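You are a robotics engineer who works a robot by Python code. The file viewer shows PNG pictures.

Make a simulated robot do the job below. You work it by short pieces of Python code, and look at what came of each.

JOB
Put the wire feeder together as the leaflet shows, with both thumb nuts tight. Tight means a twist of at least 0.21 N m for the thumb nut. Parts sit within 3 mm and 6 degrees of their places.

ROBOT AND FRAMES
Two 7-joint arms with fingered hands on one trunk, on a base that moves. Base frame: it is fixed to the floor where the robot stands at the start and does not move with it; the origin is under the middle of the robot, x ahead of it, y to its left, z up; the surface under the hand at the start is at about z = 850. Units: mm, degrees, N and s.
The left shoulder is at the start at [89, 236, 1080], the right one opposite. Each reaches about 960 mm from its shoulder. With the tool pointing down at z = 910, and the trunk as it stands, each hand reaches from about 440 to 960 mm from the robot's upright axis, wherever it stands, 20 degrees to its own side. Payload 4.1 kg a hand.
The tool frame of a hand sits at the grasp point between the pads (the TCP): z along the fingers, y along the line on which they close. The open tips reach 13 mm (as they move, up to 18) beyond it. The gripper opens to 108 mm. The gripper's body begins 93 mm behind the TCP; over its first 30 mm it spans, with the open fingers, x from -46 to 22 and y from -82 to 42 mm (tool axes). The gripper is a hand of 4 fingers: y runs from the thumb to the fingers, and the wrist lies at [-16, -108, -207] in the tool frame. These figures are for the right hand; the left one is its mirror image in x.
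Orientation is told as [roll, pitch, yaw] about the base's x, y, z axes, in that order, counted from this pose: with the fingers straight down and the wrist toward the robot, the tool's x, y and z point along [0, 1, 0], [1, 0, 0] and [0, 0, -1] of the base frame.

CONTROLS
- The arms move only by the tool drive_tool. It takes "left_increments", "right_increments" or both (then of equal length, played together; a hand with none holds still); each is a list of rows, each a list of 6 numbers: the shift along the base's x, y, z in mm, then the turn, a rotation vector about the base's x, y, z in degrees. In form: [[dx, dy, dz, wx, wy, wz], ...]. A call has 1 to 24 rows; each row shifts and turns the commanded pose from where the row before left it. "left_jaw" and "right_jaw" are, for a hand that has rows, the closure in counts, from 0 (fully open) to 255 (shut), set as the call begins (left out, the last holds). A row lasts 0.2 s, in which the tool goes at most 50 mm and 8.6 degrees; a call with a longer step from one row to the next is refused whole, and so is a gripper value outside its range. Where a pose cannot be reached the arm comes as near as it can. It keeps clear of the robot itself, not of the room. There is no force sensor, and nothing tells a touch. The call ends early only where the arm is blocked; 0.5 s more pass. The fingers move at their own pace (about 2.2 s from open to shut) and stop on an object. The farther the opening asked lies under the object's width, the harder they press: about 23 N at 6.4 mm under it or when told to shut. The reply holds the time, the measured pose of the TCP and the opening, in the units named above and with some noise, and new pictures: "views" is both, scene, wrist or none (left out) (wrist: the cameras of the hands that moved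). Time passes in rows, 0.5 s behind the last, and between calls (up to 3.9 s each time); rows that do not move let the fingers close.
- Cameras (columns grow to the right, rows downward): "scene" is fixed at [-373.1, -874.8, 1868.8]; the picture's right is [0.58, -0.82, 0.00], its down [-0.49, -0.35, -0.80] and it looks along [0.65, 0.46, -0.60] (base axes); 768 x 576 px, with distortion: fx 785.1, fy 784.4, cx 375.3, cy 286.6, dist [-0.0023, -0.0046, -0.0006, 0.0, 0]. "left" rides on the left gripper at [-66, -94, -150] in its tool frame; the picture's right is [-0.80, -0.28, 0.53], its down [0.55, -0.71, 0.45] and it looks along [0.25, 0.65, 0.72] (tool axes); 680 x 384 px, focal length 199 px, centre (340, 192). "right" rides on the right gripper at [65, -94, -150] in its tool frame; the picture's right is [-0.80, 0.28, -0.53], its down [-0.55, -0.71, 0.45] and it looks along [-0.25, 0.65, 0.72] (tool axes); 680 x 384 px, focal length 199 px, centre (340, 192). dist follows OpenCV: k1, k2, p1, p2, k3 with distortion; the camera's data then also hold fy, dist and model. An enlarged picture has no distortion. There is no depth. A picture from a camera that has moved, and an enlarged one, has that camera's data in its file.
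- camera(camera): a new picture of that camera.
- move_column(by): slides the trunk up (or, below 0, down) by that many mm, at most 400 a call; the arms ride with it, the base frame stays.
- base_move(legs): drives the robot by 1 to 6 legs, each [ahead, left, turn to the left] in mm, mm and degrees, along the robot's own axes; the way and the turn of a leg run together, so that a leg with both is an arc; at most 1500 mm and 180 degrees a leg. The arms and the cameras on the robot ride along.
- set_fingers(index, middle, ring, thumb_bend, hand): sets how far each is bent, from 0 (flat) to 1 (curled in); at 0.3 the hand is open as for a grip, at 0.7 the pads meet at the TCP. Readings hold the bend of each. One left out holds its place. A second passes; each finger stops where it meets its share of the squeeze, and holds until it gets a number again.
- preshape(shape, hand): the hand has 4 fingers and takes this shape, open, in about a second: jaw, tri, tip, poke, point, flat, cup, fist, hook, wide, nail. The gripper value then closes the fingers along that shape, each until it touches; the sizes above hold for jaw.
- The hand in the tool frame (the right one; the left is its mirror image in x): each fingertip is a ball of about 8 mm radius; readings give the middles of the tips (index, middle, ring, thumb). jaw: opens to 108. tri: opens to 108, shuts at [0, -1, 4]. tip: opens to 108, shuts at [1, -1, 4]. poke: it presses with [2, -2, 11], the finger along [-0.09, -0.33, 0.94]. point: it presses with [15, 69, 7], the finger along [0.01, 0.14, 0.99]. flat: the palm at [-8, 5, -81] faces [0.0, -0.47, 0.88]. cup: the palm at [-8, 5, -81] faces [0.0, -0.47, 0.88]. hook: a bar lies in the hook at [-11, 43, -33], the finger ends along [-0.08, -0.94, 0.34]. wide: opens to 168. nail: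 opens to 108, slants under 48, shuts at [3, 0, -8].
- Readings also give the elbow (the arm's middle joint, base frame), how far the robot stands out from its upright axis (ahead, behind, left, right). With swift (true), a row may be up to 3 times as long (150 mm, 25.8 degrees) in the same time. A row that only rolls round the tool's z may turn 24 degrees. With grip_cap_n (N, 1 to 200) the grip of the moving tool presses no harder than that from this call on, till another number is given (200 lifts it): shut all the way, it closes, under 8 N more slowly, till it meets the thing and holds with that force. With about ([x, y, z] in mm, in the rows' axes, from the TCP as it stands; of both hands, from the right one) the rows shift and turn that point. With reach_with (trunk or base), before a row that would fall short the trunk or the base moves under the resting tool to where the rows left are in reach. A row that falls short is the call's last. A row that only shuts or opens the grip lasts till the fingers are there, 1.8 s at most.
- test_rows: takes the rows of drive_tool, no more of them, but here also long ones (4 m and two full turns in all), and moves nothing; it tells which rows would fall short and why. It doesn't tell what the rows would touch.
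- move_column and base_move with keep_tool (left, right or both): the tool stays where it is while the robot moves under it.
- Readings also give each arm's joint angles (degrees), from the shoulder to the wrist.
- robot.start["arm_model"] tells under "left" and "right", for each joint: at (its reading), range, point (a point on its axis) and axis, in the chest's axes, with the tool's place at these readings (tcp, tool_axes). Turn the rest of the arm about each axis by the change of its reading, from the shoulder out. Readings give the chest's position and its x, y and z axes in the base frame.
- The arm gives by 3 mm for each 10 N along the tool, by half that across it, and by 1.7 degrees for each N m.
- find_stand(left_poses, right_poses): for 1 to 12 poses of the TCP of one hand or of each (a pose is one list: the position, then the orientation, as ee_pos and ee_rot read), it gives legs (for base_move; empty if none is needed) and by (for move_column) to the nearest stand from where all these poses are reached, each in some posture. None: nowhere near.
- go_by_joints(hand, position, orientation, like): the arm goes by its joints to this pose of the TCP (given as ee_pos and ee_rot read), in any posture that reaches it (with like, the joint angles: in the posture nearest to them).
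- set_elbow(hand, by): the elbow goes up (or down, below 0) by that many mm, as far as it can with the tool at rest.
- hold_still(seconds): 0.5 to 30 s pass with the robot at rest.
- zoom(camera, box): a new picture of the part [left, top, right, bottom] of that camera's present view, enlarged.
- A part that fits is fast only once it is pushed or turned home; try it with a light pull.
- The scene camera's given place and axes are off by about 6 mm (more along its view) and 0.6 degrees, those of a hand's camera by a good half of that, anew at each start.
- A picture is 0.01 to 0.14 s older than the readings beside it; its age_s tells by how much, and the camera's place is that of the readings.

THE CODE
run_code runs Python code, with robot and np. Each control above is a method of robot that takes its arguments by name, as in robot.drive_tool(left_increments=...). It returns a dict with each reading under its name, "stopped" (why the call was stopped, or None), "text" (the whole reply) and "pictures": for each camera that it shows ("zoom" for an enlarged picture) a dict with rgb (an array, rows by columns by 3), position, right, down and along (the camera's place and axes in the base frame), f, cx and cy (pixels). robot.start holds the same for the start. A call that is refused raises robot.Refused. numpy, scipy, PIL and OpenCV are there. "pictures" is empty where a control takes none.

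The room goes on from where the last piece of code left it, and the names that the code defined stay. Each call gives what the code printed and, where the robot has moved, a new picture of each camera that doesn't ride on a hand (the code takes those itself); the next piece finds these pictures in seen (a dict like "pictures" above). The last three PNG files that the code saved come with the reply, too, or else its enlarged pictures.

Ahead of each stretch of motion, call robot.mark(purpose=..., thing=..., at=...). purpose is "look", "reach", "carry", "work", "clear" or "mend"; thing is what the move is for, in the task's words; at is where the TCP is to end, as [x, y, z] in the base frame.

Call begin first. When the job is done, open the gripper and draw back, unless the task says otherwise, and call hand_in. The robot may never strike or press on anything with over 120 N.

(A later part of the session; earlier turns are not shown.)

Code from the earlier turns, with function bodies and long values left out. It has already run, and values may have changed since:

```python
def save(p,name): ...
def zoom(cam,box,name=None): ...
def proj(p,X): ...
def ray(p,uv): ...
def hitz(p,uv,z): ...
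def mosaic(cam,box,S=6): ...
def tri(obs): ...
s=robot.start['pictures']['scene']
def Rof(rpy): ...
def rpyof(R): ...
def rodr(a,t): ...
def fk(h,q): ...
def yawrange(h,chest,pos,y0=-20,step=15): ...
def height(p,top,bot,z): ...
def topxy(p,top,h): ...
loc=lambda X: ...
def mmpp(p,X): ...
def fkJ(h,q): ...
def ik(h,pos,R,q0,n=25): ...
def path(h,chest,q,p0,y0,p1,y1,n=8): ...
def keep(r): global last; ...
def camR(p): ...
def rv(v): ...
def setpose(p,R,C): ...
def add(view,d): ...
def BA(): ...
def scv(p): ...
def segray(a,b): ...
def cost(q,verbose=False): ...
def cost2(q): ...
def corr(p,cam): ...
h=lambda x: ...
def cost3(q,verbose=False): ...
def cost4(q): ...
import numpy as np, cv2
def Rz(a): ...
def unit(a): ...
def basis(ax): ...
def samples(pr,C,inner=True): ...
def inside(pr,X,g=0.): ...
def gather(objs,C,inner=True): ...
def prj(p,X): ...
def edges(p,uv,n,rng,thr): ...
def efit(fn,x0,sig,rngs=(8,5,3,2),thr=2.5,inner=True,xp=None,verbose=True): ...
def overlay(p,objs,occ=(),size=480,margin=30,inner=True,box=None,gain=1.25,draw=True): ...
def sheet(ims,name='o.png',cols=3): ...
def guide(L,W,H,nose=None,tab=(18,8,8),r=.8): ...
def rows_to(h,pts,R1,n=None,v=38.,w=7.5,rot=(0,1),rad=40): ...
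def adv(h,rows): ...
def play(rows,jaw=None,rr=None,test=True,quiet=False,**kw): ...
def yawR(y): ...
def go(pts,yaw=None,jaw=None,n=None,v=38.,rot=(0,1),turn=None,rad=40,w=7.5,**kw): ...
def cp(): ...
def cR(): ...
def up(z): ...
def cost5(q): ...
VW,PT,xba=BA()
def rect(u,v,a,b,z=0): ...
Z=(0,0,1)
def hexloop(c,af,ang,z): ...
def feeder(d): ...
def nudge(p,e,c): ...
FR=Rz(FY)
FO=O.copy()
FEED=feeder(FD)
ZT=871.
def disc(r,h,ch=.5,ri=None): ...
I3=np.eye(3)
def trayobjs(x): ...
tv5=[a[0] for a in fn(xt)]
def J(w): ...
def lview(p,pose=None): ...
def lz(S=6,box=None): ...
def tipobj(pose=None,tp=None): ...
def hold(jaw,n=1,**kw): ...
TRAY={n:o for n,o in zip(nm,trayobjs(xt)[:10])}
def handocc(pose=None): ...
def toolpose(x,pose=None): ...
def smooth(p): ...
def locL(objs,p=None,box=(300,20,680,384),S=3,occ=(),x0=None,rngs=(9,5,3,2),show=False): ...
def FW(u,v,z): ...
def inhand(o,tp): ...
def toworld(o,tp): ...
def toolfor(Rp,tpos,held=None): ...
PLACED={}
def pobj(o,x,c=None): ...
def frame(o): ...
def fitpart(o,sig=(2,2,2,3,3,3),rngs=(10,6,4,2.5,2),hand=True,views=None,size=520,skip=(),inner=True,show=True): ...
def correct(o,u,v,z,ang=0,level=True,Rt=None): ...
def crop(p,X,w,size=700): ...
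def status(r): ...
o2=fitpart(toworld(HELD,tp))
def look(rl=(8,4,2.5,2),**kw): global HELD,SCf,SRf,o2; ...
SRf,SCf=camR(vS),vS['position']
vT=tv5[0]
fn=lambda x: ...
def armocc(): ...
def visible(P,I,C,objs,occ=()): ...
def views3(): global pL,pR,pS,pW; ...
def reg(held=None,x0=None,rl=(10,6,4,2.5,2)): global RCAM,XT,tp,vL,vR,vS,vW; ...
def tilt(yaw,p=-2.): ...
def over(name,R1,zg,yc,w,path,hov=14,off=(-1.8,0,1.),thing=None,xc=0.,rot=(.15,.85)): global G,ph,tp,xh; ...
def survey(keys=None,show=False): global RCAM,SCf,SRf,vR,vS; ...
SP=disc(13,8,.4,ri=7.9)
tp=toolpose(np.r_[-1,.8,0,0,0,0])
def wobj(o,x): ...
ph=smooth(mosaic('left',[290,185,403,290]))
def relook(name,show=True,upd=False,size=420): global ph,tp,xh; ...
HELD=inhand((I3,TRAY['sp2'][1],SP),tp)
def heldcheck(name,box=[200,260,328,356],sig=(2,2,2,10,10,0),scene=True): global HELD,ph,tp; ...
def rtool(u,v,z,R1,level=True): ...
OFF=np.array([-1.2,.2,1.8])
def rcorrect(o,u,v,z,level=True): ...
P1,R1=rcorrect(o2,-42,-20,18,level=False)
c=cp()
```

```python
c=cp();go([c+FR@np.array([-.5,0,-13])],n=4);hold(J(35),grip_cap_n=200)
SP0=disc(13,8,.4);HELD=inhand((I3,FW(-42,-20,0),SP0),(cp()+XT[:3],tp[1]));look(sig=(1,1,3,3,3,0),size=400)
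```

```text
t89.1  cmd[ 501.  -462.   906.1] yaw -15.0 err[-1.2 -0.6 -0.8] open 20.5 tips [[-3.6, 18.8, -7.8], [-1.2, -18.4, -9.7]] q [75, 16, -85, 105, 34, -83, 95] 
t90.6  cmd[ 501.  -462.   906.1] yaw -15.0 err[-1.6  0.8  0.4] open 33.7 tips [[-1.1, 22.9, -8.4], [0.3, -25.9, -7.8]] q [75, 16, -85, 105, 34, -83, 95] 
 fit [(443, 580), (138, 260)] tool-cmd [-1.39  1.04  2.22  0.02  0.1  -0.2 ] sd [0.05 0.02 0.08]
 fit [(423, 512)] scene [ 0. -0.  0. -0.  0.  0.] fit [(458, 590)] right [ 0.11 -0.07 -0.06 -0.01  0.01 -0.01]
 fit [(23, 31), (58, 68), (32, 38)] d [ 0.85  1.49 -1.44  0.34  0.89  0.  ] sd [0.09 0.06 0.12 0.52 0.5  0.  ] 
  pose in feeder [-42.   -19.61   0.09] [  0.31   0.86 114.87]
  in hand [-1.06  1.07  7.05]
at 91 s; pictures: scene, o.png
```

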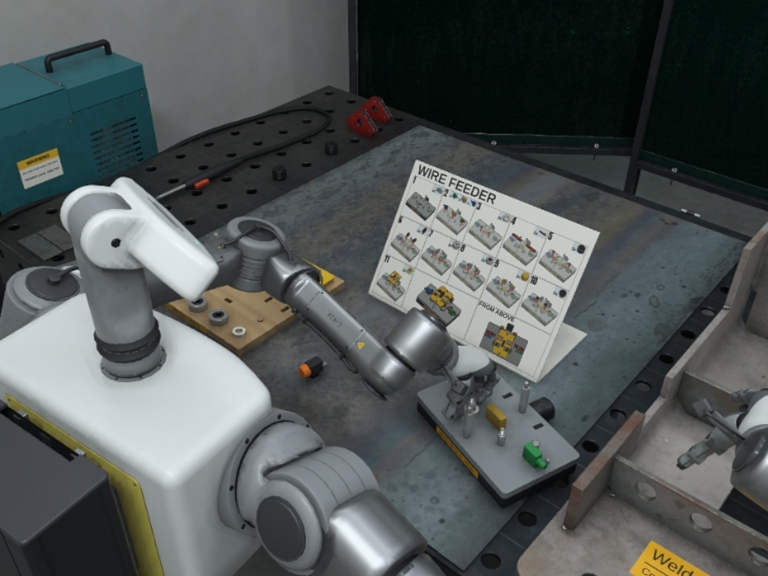

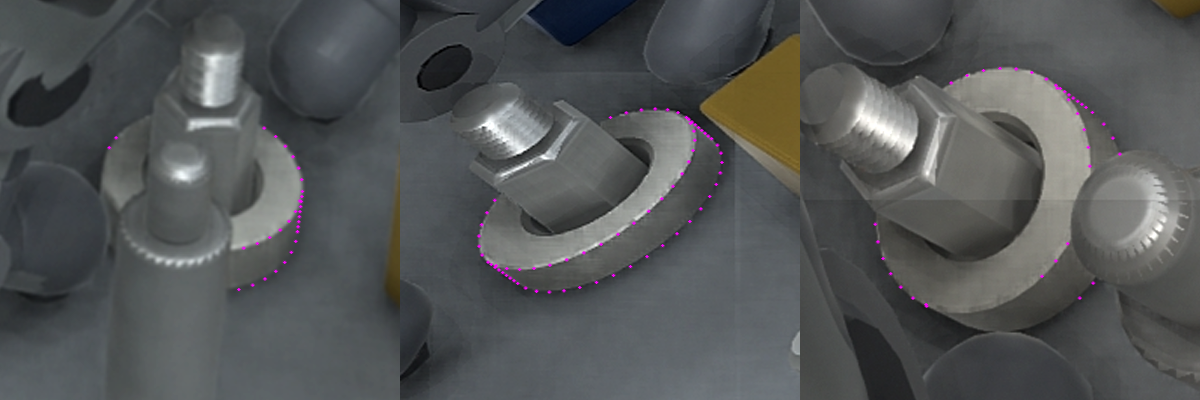

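```python
PLACED['spL']=o2
c=cp();robot.mark(purpose='clear',thing='white spacer',at=(c+up(60)).round().tolist())
TRAY['sp1']=(I3,TRAY['sp1'][1],SP)
over('sp1',Rof([0,0,-30]),871.3,-.3,35,[c+up(75)],thing='second white spacer',xc=-1.5,hov=16,off=np.array([-1,.8,0]))
relook('sp1',upd=True,show=False);G=np.r_[TRAY['sp1'][1][:2],871.3]-np.r_[(cR()@np.array([-1.5,-.3,0]))[:2],0]
```

```text
t94.8  cmd[449.4  30.7 887.3] yaw -30.0 err[-2.3 -2.9 -0.2] open 33.7 tips [[-1.1, 22.9, -8.4], [0.3, -25.9, -7.8]] q [48, 90, -82, 132, 33, -31, 54] 
 fit [(68, 77), (58, 73)] tool-cmd [-2.44 -1.26 -0.04 -0.39  0.21 -0.38  0.01  0.  ] [0.38 0.16 0.52]
 fit [(69, 77), (57, 73)] tool-cmd [-2.11 -1.11  0.04 -0.38  0.21 -0.38  0.4   0.15] [0.74 0.67 0.57]
at 95 s; pictures: scene, o.png
```

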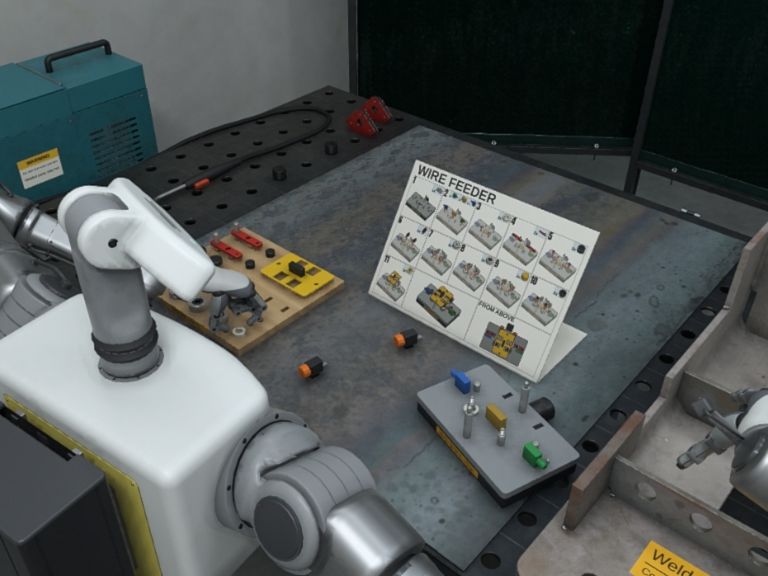

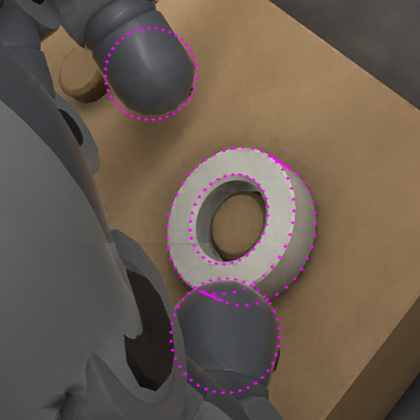

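```python
go([G-xh[:3]+up(10),G-xh[:3]],n=4);hold(255,grip_cap_n=5)
relook('sp1',show=False,upd=True);HELD=inhand(TRAY['sp1'],tp);print(HELD[1],tp[0]-G)
robot.mark(purpose='carry',thing='second white spacer',at=FW(42,-20,5).round().tolist())
play([[0,0,0,0,0,0],[0,0,4,0,0,0],[0,0,7,0,0,0],[0,0,8,0,0,0],[0,0,8,0,0,0]])
ph=smooth(mosaic('left',[290,180,403,290]));tp=toolpose(xh-np.r_[0,0,1.5,0,0,0]);o=toworld(HELD,tp)
x,sd=efit(lambda x:[(lview(ph,tp),[wobj(o,x)],[handocc(tp)])],np.zeros(6),[2,2,.7,6,6,0],rngs=(12,8,4,2.5,2));print(x,sd);HELD=inhand(wobj(o,x),tp)
sheet([overlay(lview(ph,tp),[wobj(o,x)],[handocc(tp)],size=400,margin=60)])
```

```text
t96.1  cmd[451.   32.7 871.3] yaw -30.0 err[-0.2 -0.8  0.8] open 34.8 tips [[-1.1, 22.9, -8.4], [1.0, -26.3, -9.6]] q [48, 88, -84, 130, 30, -29, 56] 
t96.8  cmd[451.   32.7 871.3] yaw -30.0 err[ 0.1 -1.3  0.9] open 22.6 tips [[-1.9, 19.3, -8.3], [-0.1, -19.2, -9.2]] q [48, 88, -84, 130, 30, -29, 56] 
 fit [(65, 71), (55, 67)] tool-cmd [-1.49  0.66  1.61 -0.33  0.25 -0.35  0.04 -0.04] [0.81 0.84 0.5 ]
[-3.35  0.13  1.89] [0.62 1.77 1.56]
t98.2  cmd[451.   32.7 898.3] yaw -30.0 err[-1.5 -0.5 -0.4] open 22.8 tips [[-1.9, 19.3, -8.3], [-1.0, -19.4, -9.6]] q [51, 91, -84, 132, 35, -30, 54] 
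 fit [(56, 64)] [ 0.01 -0.26 -0.18  0.32 -0.46  0.  ] [0.42 0.05 0.52 0.88 0.81 0.  ]
at 98 s; pictures: scene, o.png
```

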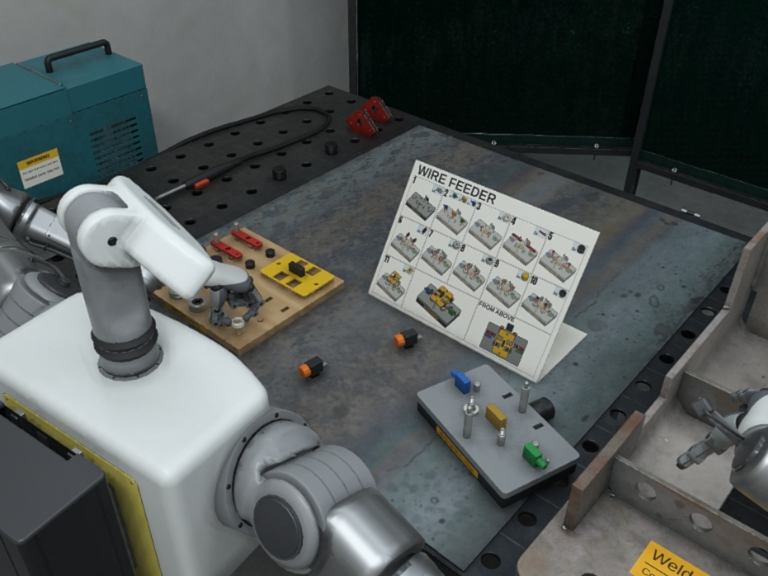

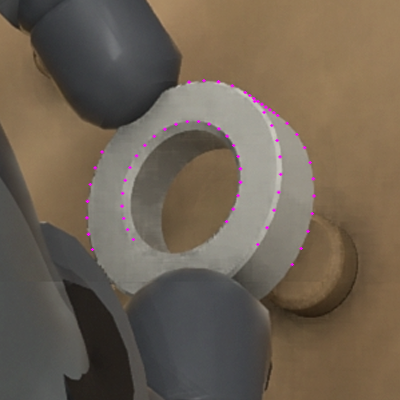

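```python
del TRAY['sp1']
P1,R1=rtool(42,-20,41,cR(),level=False);P1-=np.array([-1.2,0,1.6])
c=cp();go([c+up(45),np.r_[FW(-110,-20,0)[:2],992],np.r_[P1[:2],992],P1],yaw=R1,v=44,rad=30)
look(rl=(12,8,4,2.5,2),sig=(2,2,2,4,4,0),size=400)
```

```text
t103.0  cmd[ 467.4 -535.2  942.6] yaw -30.0 err[-0.8  0.1 -1.4] open 0.1 tips [[-4.1, 6.4, -6.4], [-3.7, -5.9, -10.0]] q [83, 10, -85, 102, 41, -76, 86] 
 fit [(249, 307), (131, 202)] tool-cmd [-0.19  0.81  0.2  -0.05  0.08 -0.11] sd [0.06 0.04 0.08]
 fit [(255, 326)] scene [ 0.    0.01  0.    0.    0.   -0.  ] fit [(350, 467)] right [-0.05 -0.04  0.02  0.02  0.01 -0.  ]
 fit [(6, 26), (2, 24), (2, 29)] d [ 0.27 -0.5   0.99  2.82 -1.21  0.  ] sd [0.75 0.44 0.86 2.7  2.6  0.  ] 
  pose in feeder [ 41.33 -19.44  40.61] [  3.13  -0.41 115.13]
  in hand [-4.01  0.32  1.06]
at 103 s; pictures: scene, o.png
```

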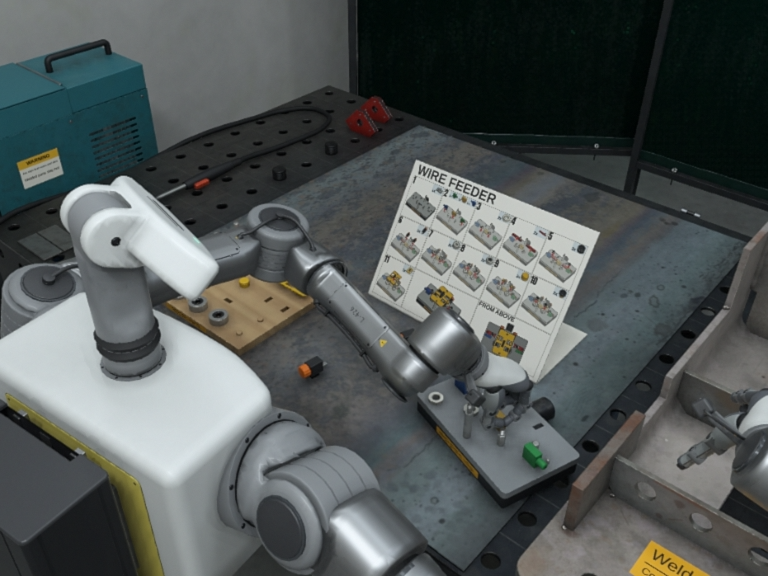

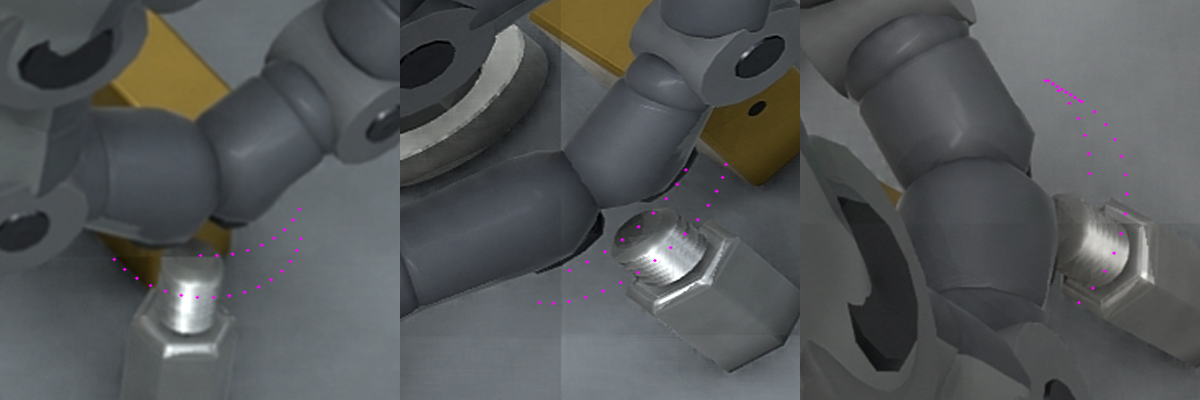

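```python
X=hitz(setpose(s,SRf,SCf),(435.5,397),FO[2]+8);print(FR.T@(X-FO))
osp=(I3,np.r_[X[:2],FO[2]],SP)
x,sd=efit(lambda x:[(v,[(I3,osp[1]+x,SP)],[(FR,FO,FEED),handocc(tp)]) for v in(vS,vR)],np.zeros(3),[3,3,.5],rngs=(12,8,4,2.5,2));osp=(I3,osp[1]+x,SP);print(frame(osp),sd)
sheet([overlay(v,[osp],size=500,margin=160) for v in(vS,vR)])
```

```text
[-95.25 -57.21   8.  ]
 fit [(86, 108), (1, 91)] (array([-94.99, -56.62,  -0.04]), array([ -0.  ,   0.  , 114.85])) [0.44 0.25 0.49]
at 103 s; pictures: o.png
```

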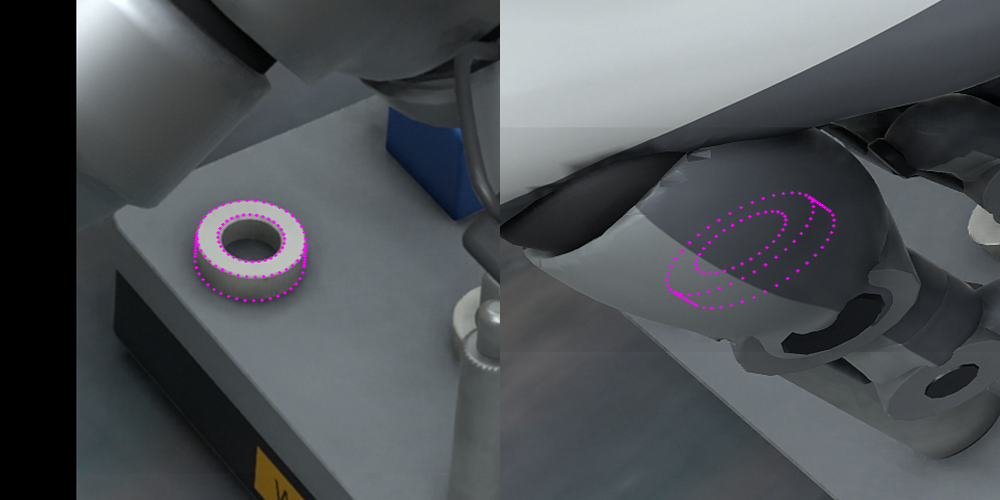

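```python
R1=Rof([0,0,-65]);G=osp[1]+up(1.0)-np.r_[(R1@np.array([-1.7,-.3,0]))[:2],0]
robot.mark(purpose='mend',thing='second white spacer, pick up again',at=G.round().tolist())
OF=np.array([-.8,.6,1.2]);c=cp()
go([np.r_[c[:2],990],np.r_[G[:2],990]-OF,G-OF+up(13)],yaw=R1,jaw=J(35),rot=(.3,.8),rad=25,grip_cap_n=200)
def lookat(o,sig=(.5,.5,.2,0,0,0),**kw):
    global SRf,SCf
    views3();reg(None,x0=XT);SRf,SCf=camR(vS),vS['position'];o=fitpart(o,sig=sig,show=False,**kw)
    sheet([overlay(v,[o,tipobj(tp)],size=450,margin=30) for v in(vS,vR,vL)]);print('  in tool',inhand(o,tp)[1]);return o
osp=lookat(osp)
```

```text
t105.8  cmd[ 491.5 -398.9  913.9] yaw -65.0 err[-0.6  0.8 -0.3] open 33.7 tips [[-1.6, 25.1, -7.6], [1.0, -25.1, -9.0]] q [76, 34, -86, 113, 52, -48, 42] 
 fit [(447, 568), (79, 143)] tool-cmd [-1.57 -0.1   2.02  0.08  0.07 -0.24] sd [0.11 0.11 0.17]
 fit [(520, 674)] scene [-0.01 -0.01  0.   -0.   -0.    0.  ] fit [(617, 798)] right [ 0.07  0.16 -0.14  0.02  0.01  0.02]
 fit [(94, 108), (68, 85), (60, 76)] d [ 0.27 -0.17  0.19  0.    0.    0.  ] sd [0.04 0.04 0.06 0.   0.   0.  ] 
  pose in feeder [-94.72 -56.79   0.15] [ -0.     0.   114.85]
  in tool [-1.02 -0.54 14.63]
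at 106 s; pictures: scene, o.png
```

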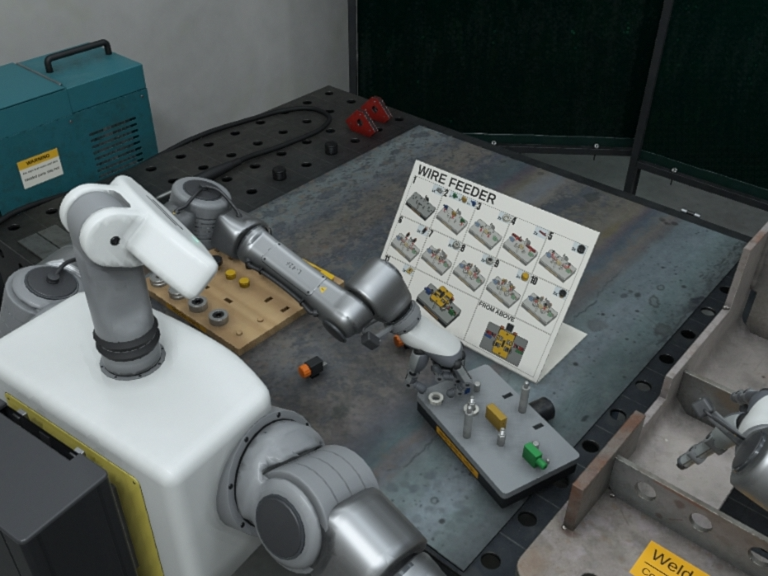

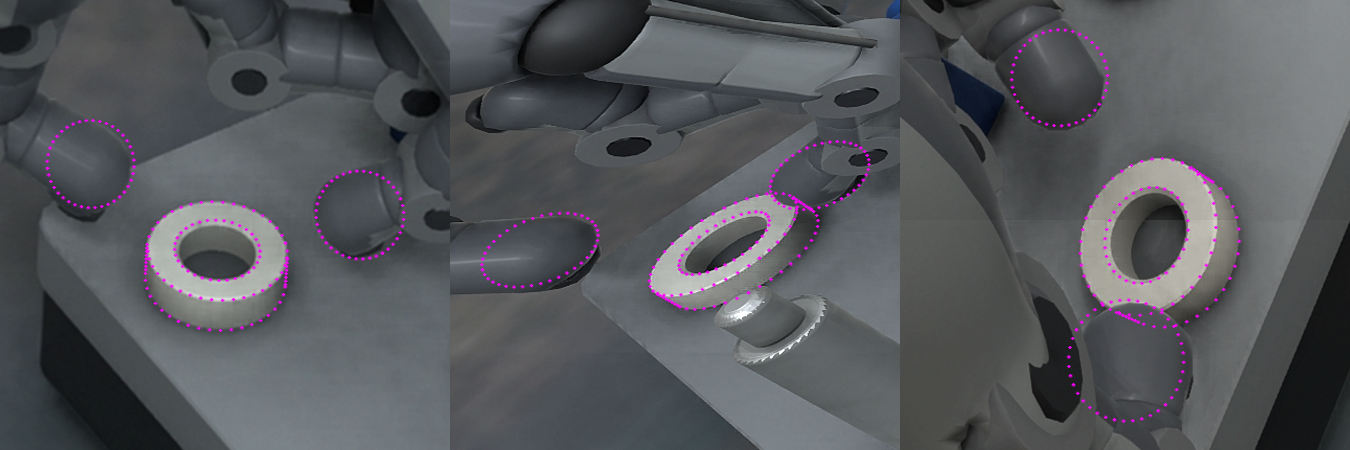

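```python
def toward(o,want):
    """shift of the command so that the part o lies at want in the tool frame"""
    return cp()+tp[1]@(inhand(o,tp)[1]-np.array(want))
go([toward(osp,[-1.5,-.3,1.0])],n=3,jaw=J(32))
osp=lookat(osp,sig=(.3,.3,.1,0,0,0))
```

```text
t106.7  cmd[ 491.8 -398.4  900.3] yaw -65.0 err[-1.2  0.2  0.9] open 31.9 tips [[-0.9, 22.5, -8.6], [0.2, -23.6, -9.0]] q [74, 33, -86, 112, 50, -47, 41] 
 fit [(388, 497), (33, 66)] tool-cmd [-1.06  0.52  2.74  0.01  0.03 -0.2 ] sd [0.12 0.13 0.17]
 fit [(533, 665)] scene [-0.01 -0.01  0.   -0.    0.    0.01] fit [(618, 796)] right [-0.03 -0.1   0.2   0.01 -0.01 -0.  ]
 fit [(87, 96), (63, 82), (63, 83)] d [-0.06  0.01  0.01  0.    0.    0.  ] sd [0.04 0.04 0.05 0.   0.   0.  ] 
  pose in feeder [-94.78 -56.78   0.16] [ -0.     0.   114.85]
  in tool [-2.17  0.02  1.71]
at 107 s; pictures: scene, o.png
```

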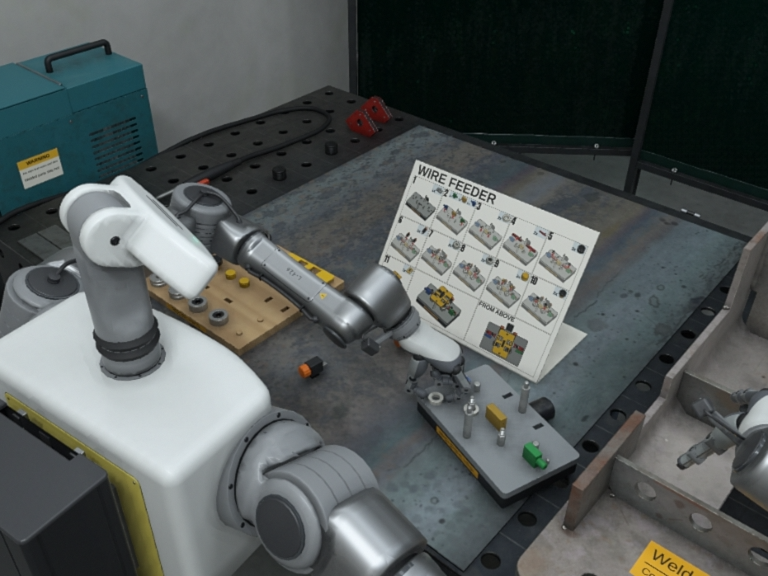

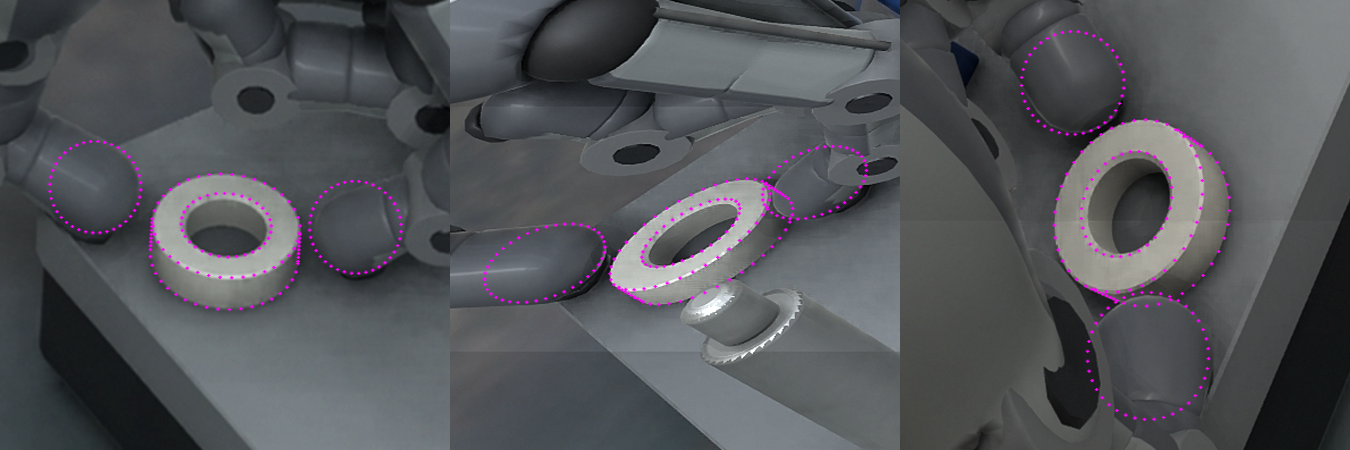

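```python
d=tp[1]@np.array([-.95,0,0]);play([np.r_[d[:2],0,0,0,0]]+[[0]*6]*3,jaw=255,grip_cap_n=4)
osp=lookat(osp,sig=(1.5,1.5,.3,2,2,0))
```

```text
t108.1  cmd[ 491.  -398.8  900.3] yaw -65.0 err[ 0.1 -0.4  0.6] open 23.4 tips [[-2.1, 19.7, -8.6], [-0.7, -19.1, -8.9]] q [74, 33, -86, 112, 50, -47, 41] 
 fit [(388, 496), (27, 66)] tool-cmd [-0.76  0.24  2.3   0.01  0.06 -0.18] sd [0.12 0.13 0.17]
 fit [(541, 666)] scene [ 0.   -0.01  0.   -0.    0.   -0.01] fit [(628, 797)] right [-0.04  0.05 -0.09  0.   -0.   -0.01]
 fit [(64, 68), (53, 62), (52, 63)] d [ 0.4  -0.43  0.06 -0.09  0.26  0.  ] sd [0.06 0.06 0.08 0.47 0.49 0.  ] 
  pose in feeder [-94.42 -57.23   0.22] [ -0.09   0.26 114.85]
  in tool [-1.94 -0.48  1.21]
at 108 s; pictures: scene, o.png
```

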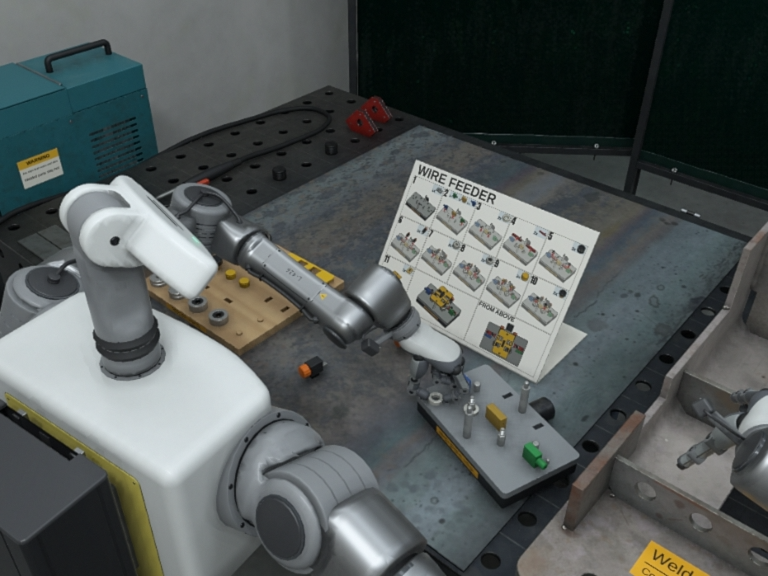

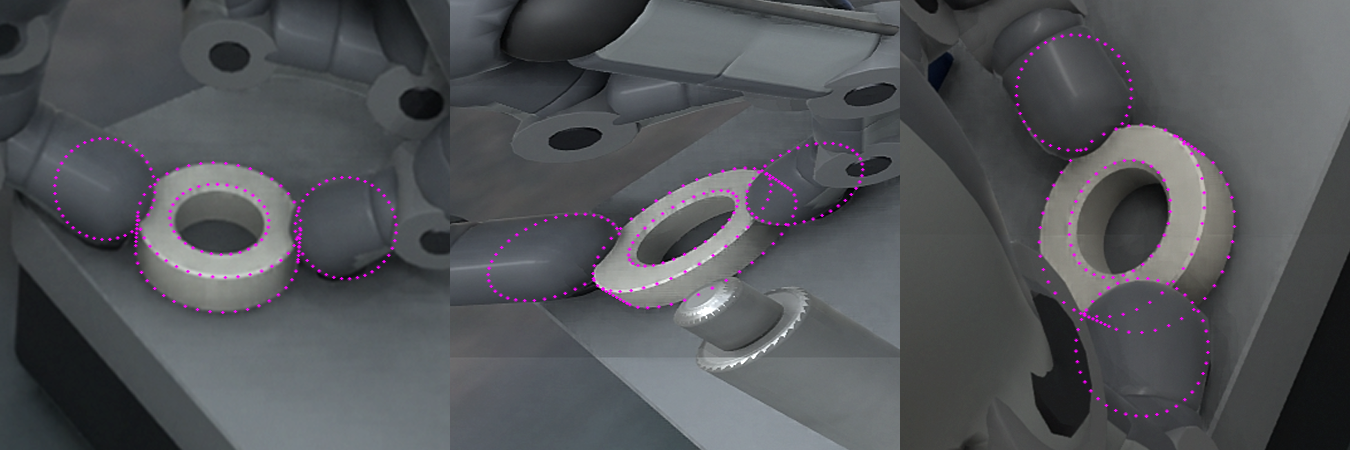

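```python
HELD=inhand(osp,tp)
robot.mark(purpose='carry',thing='second white spacer',at=FW(42,-20,5).round().tolist())
P1,R1=rtool(42,-20,40,Rof([0,0,-31]),level=False);P1-=np.array([-.3,.7,.5])
c=cp();go([np.r_[c[:2],983],np.r_[P1[:2],983],P1],yaw=R1,v=30,rad=22,rot=(.2,.75),grip_cap_n=3)
look(rl=(12,8,4,2.5,2),sig=(2,2,2,4,4,0),size=400)
```

```text
t110.8  cmd[ 466.4 -537.7  941.9] yaw -31.0 err[-0.3 -0.5 -0.4] open 23.0 tips [[-2.1, 19.7, -8.6], [0.2, -20.0, -9.2]] q [83, 10, -85, 102, 41, -75, 85] 
 fit [(220, 277), (116, 185)] tool-cmd [-0.34  0.04  1.15 -0.06  0.1  -0.28] sd [0.07 0.06 0.13]
 fit [(262, 324)] scene [ 0.02  0.02  0.   -0.    0.    0.  ] fit [(358, 510)] right [-0.01 -0.21 -0.12 -0.01  0.01 -0.01]
 fit [(64, 70), (68, 75), (51, 65)] d [ 0.08 -0.57 -0.02  1.55  0.14  0.  ] sd [0.07 0.06 0.1  0.56 0.41 0.  ] 
  pose in feeder [ 42.67 -20.07  40.63] [  1.29   0.25 148.75]
  in hand [-2.03 -0.77  1.23]
at 111 s; pictures: scene, o.png
```

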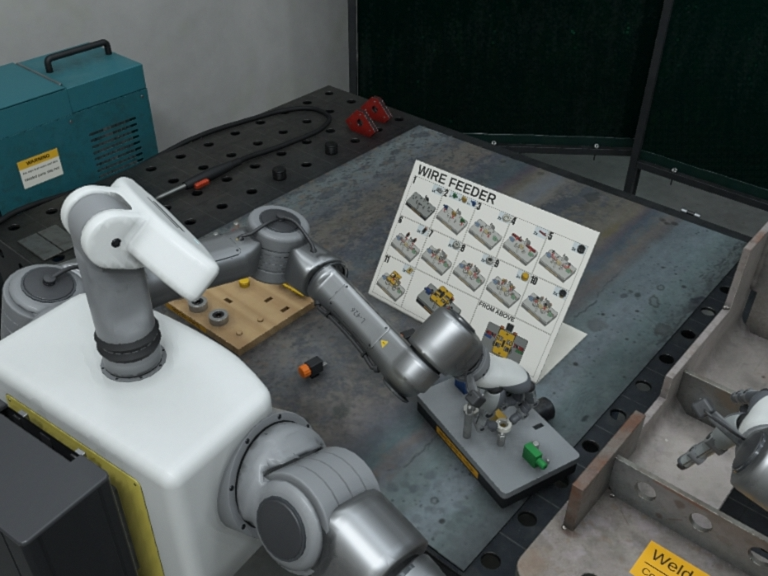

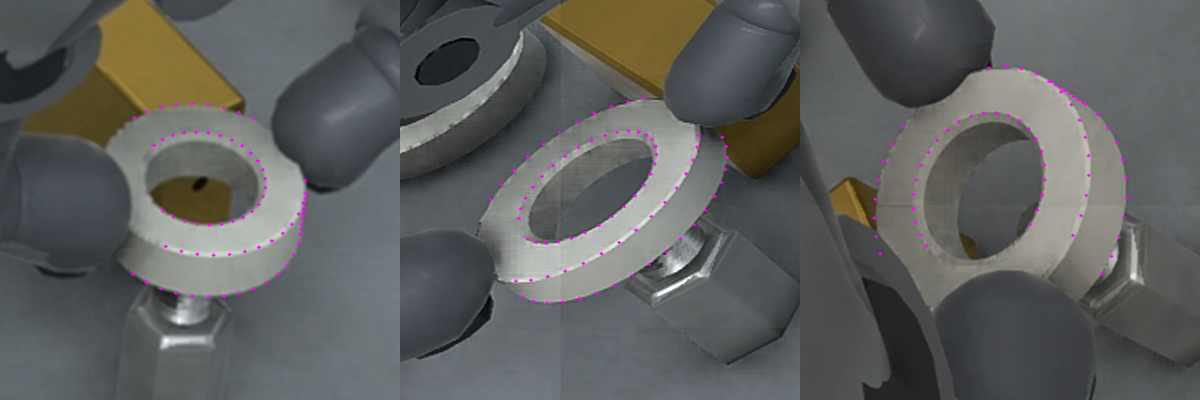

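```python
P1,R1=rcorrect(o2,42,-20,18.5,level=False);c=cp()
go([np.r_[P1[:2],c[2]-6],P1],n=5)
look(sig=(2,2,2,4,4,0),size=360)
```

```text
t112.2  cmd[ 466.8 -537.1  919.7] yaw -31.0 err[-0.9 -0.9  0.8] open 23.0 tips [[-2.1, 19.7, -8.6], [0.4, -18.6, -8.7]] q [81, 9, -86, 101, 39, -74, 85] 
 fit [(200, 243), (91, 156)] tool-cmd [-0.89  0.08  1.64 -0.1   0.11 -0.31] sd [0.08 0.03 0.14]
 fit [(245, 318)] scene [-0.01 -0.03 -0.   -0.    0.   -0.01] fit [(311, 430)] right [0.12 0.2  0.07 0.   0.   0.01]
 fit [(61, 63), (61, 63), (48, 57)] d [0.06 0.02 0.17 1.44 2.34 0.  ] sd [0.08 0.07 0.12 0.63 0.45 0.  ] 
  pose in feeder [ 41.84 -20.25  19.18] [  2.75   2.56 148.64]
  in hand [-1.65 -0.54  1.04]
at 112 s; pictures: scene, o.png
```

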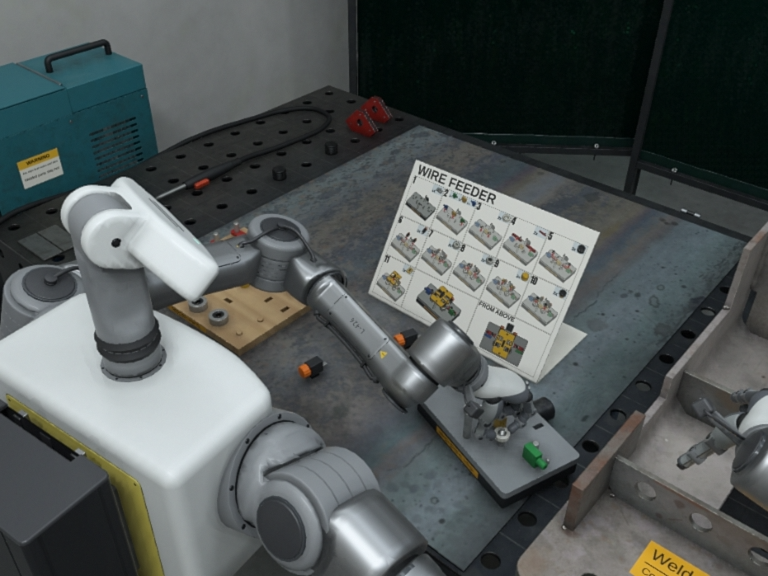

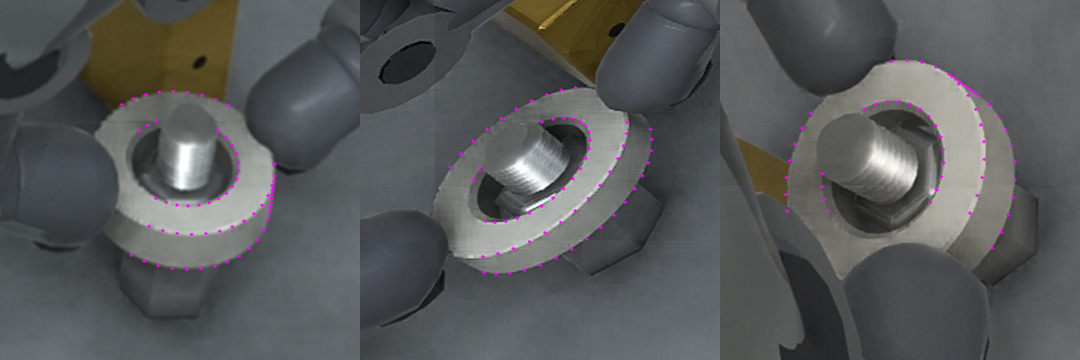

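```python
go([cp()-up(13)],n=4);hold(J(33),grip_cap_n=200)
views3();reg(None,x0=XT);PLACED['spR']=fitpart((I3,FW(42,-20,0),SP0),sig=(1,1,3,3,3,0),show=False)
ims=[overlay(vS,[PLACED['spR']],size=380)]
def arm(a=-48,b=42,W=20,H=8,ph_=30,rh=6.5,rs=3.6,pr=6,d1=-38,d2=32):
    # origin: pivot hole at the underside; +x toward the small hole
    return [('cyl',(d1,0,H),Z,pr,ph_-H,1.5),('obox',(a,-W/2,0),(b,W/2,H)),('circ',(0,0,H),rh),('circ',(d2,0,H),rs)]+[('seg',(a+6,s_*W/2,z),(b-6,s_*W/2,z),14) for s_ in(-1,1) for z in(.3,H-.3)]+[('seg',(e,-4,z),(e,4,z),4) for e in(a,b) for z in(.3,H-.3)]
vA=[tv5[0],tv5[2],tv5[4]]
for nm_,a,b in [('h1',(587,202),(371,774)),('s1',(642,233),(435,751)),('h2',(708,136),(333,646)),('s2',(764,167),(389,623)),('p2',(636,48),(246,663))]: print(nm_,*tri([(vA[0],a),(vA[1],b)]))
h1=tri([(vA[0],(587,202)),(vA[1],(371,774))])[0];h2=tri([(vA[0],(708,136)),(vA[1],(333,646))])[0]
ARMOCC=False
fn=lambda x:[(v,[(Rz(x[2]),np.r_[x[:2],x[6]],arm(*x[7:])),(Rz(x[5]),np.r_[x[3:5],x[6]],arm(*x[7:]))],[]) for v in vA]
xa,sd=efit(fn,np.r_[h1[:2],-96,h2[:2],-96,h1[2]-8,-48,42,20,8,32,6.5,3.6,6,-38,32],[2,2,2,2,2,2,2,3,3,2,1,3,.5,.5,.2,.2,.2],rngs=(10,6,4,2.5,2));print(xa,sd)
ims+=[overlay(*a,size=380) for a in fn(xa)];ARMOCC=True;sheet(ims,cols=4)
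```

```text
t113.3  cmd[ 466.8 -537.1  906.7] yaw -31.0 err[-0.6 -0.3 -0.6] open 23.0 tips [[-2.1, 19.7, -8.6], [0.4, -18.6, -8.7]] q [80, 9, -88, 100, 38, -73, 86] 
t114.6  cmd[ 466.8 -537.1  906.7] yaw -31.0 err[-0.5 -0.1 -0.5] open 32.2 tips [[-1.0, 24.2, -8.0], [-0.6, -24.3, -9.0]] q [80, 9, -88, 100, 38, -73, 86] 
 fit [(192, 256), (82, 165)] tool-cmd [-0.17  0.71  1.76 -0.16  0.22 -0.28] sd [0.09 0.03 0.13]
 fit [(238, 320)] scene [-0.01  0.   -0.   -0.    0.    0.01] fit [(305, 415)] right [-0.02 -0.02 -0.01 -0.01 -0.   -0.01]
 fit [(36, 48), (58, 68), (35, 41)] d [-0.2   0.11  0.26  0.16  0.83  0.  ] sd [0.08 0.06 0.12 0.5  0.51 0.  ] 
  pose in feeder [ 41.65 -19.86   0.26] [  0.16   0.83 114.85]
h1 [639.85 243.01 886.89] [0.1 0.1]
s1 [636.28 210.93 887.4 ] [0.32 0.32]
h2 [699.28 235.86 887.76] [0.16 0.16]
s2 [696.14 204.49 887.16] [0.09 0.09]
p2 [704.07 274.34 911.11] [0.39 0.39]
 fit [(290, 302), (266, 302), (193, 200)] [639.92 242.99 -96.21 699.7  236.5  -96.17 879.36 -48.09  41.76  19.76   7.68  32.86   6.21   3.42   5.98 -38.04  32.03] [0.07 0.11 0.11 0.07 0.11 0.1  0.16 0.64 0.14 0.12 0.15 0.24 0.06 0.05 0.06 0.12 0.1 ]
at 115 s; pictures: scene, o.png
```

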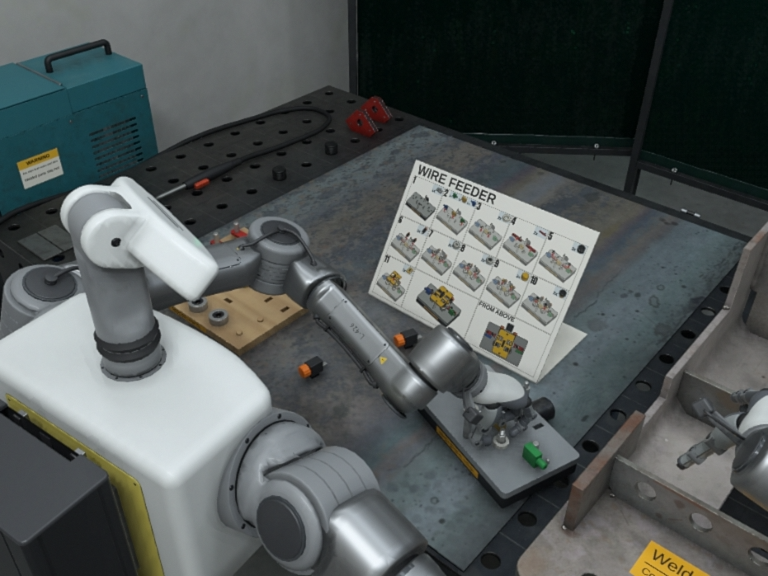

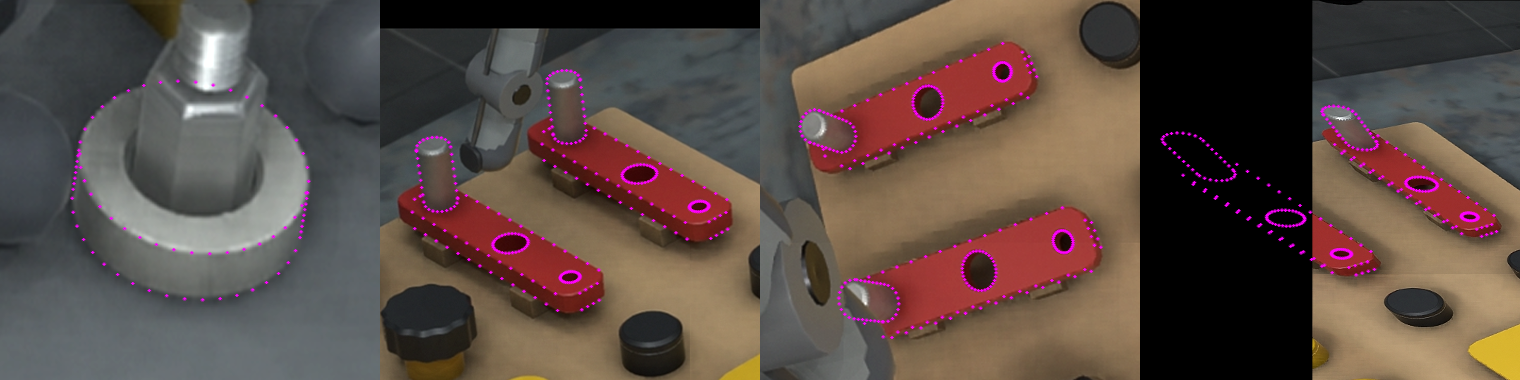

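```python
AR=arm(-48,42,19.8,7.8,33,6.2,3.42,6,-38,32)
TRAY['arm1']=(Rz(xa[2]),np.r_[xa[:2],879.2],AR);TRAY['arm2']=(Rz(xa[5]),np.r_[xa[3:5],879.2],AR)
def guard(L=140,W=96,hd=58,hr=4.4,wu=(14,40),wv=(8,32),H=(40,12,22),T=3):
    # origin: middle of the upper face; x along the line of the holes
    P=[('circ',(s_*hd,0,0),hr) for s_ in(-1,1)]+[('loop',rect(a*(wv[0]+wv[1])/2,b*(wu[0]+wu[1])/2,wv[1]-wv[0],wu[1]-wu[0])) for a in(-1,1) for b in(-1,1)]
    P+=[('box',(-H[0]/2,-H[1]/2,0),(H[0]/2,H[1]/2,H[2]),1.5),('obox',(-L/2,-W/2,-T),(L/2,W/2,0))]
    for s_ in(-1,1):
        for z in(0,-T): P+=[('seg',(-L/2+10,s_*W/2,z),(L/2-10,s_*W/2,z),12),('seg',(s_*L/2,-W/2+10,z),(s_*L/2,W/2-10,z),8)]
    return P
gc=(PT['gA']+PT['gB'])/2;Rg=Rz(-96.2)
for uv in [(602,484),(654,463),(634,539),(689,448),(745,425),(784,481),(726,503),(670,603),(730,582),(773,646),(712,668)]: print((Rg.T@(hitz(tv5[2],uv,gc[2])-gc))[:2].round(1),end=' ')
ARMOCC=False;vG=tv5
fn=lambda x:[(v,[(Rz(x[3]),x[:3],guard(x[4],x[5],58,x[6],x[7:9],x[9:11],x[11:14]))],[]) for v in vG]
xq,sd=efit(fn,np.r_[gc,-96.2,140,96,4.4,14,40,8,32,40,12,22],[1,1,1,1,4,4,.5,3,3,3,3,3,2,3],rngs=(16,12,8,5,3,2));print(xq,sd);ARMOCC=True
sheet([overlay(*a,size=420) for a in fn(xq)[:3]],'g.png')
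c=cp();robot.mark(purpose='clear',thing='second white spacer',at=(c+up(95)).round().tolist())
go([c+up(95)],v=30);status(keep(robot.preshape(shape='tri',hand='left')))
```

```text
[-31.7  43.4] [-7.7 42.8] [-32.   14.7] [ 8.  42.8] [32.1 42.3] [30.9 13.8] [ 7.5 14.3] [-32.7 -15.3] [ -8.4 -15.8] [ -8.1 -43. ] [-31.6 -43.4]  fit [(274, 285), (236, 272), (251, 286), (255, 280), (262, 294)] [659.92  57.48 883.12 -96.24 140.01  96.25   4.52  15.09  43.22   7.95  32.16  39.8   13.44  22.2 ] [0.03 0.02 0.05 0.03 0.13 0.09 0.03 0.07 0.06 0.07 0.07 0.08 0.1  0.09]
t116.1  cmd[ 466.8 -537.1 1001.7] yaw -31.0 err[ 0.1 -1.5  0.3] open 32.0 tips [[-1.0, 24.2, -8.0], [-0.6, -24.3, -9.0]] q [87, 11, -80, 104, 47, -79, 84] 
t117.0  cmd[ 466.8 -537.1 1001.7] yaw -31.0 err[ 0.  -1.4 -0.1] open 104.2 tips [[-8.3, 61.4, 4.8], [9.4, 56.8, 4.9], [7.3, -60.0, 1.7]] q [87, 11, -80, 104, 47, -79, 84]
at 117 s; pictures: scene, g.png
```

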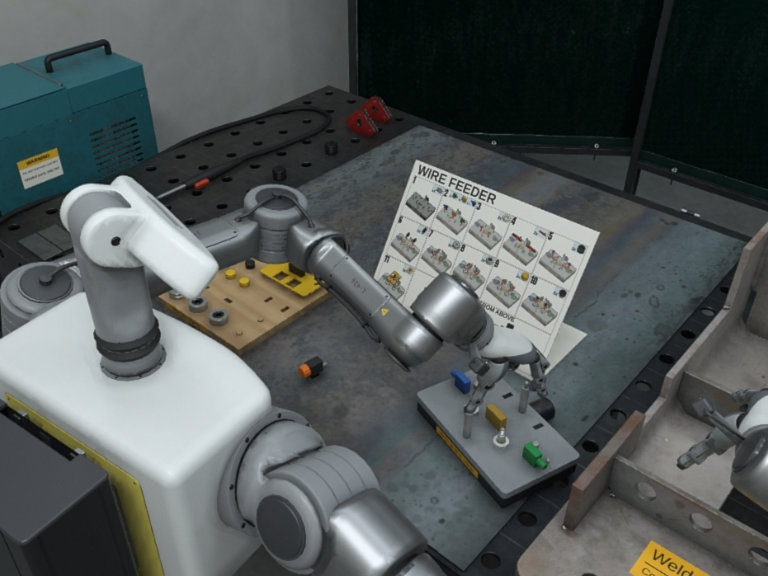

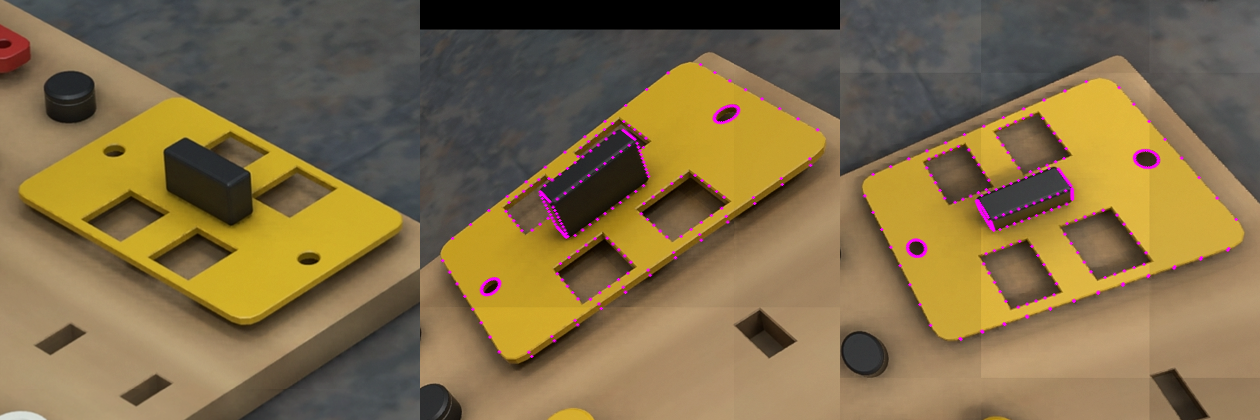

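```python
GU=guard(140,96.2,58,4.5,(15.1,43.2),(7.95,32.15),(39.8,13.5,22.2),4);TRAY['guard']=(Rz(xq[3]),xq[:3],GU)
R1=tilt(-6.2,-1.5)
# tool x points against the arm's x, so the pivot hole lies at tool x = -15
over('arm2',R1,ZT+13+4,-.6,29,[np.r_[FW(-120,0,0)[:2],1005]],thing='red pressure arm',xc=-15,hov=20,off=np.array([-1.5,.5,.5]),rot=(.05,.8))
sheet([overlay(lview(ph,tp),[TRAY['arm2'],tipobj(tp)],size=600,margin=0)])
```

```text
t122.4  cmd[703.3 250.9 907.5] yaw -6.2 err[-2.   0.   0.5] open 27.7 tips [[-8.8, 20.9, 4.2], [9.7, 20.8, 4.1], [1.3, -21.8, 3.3]] q [63, 70, -78, 70, 89, -33, 9] 
 fit [(633, 695), (89, 111)] tool-cmd [-0.8   2.   -0.76  0.09  0.02 -0.35 -0.06 -0.05] [0.05 0.03 0.13]
at 122 s; pictures: scene, o.png
```

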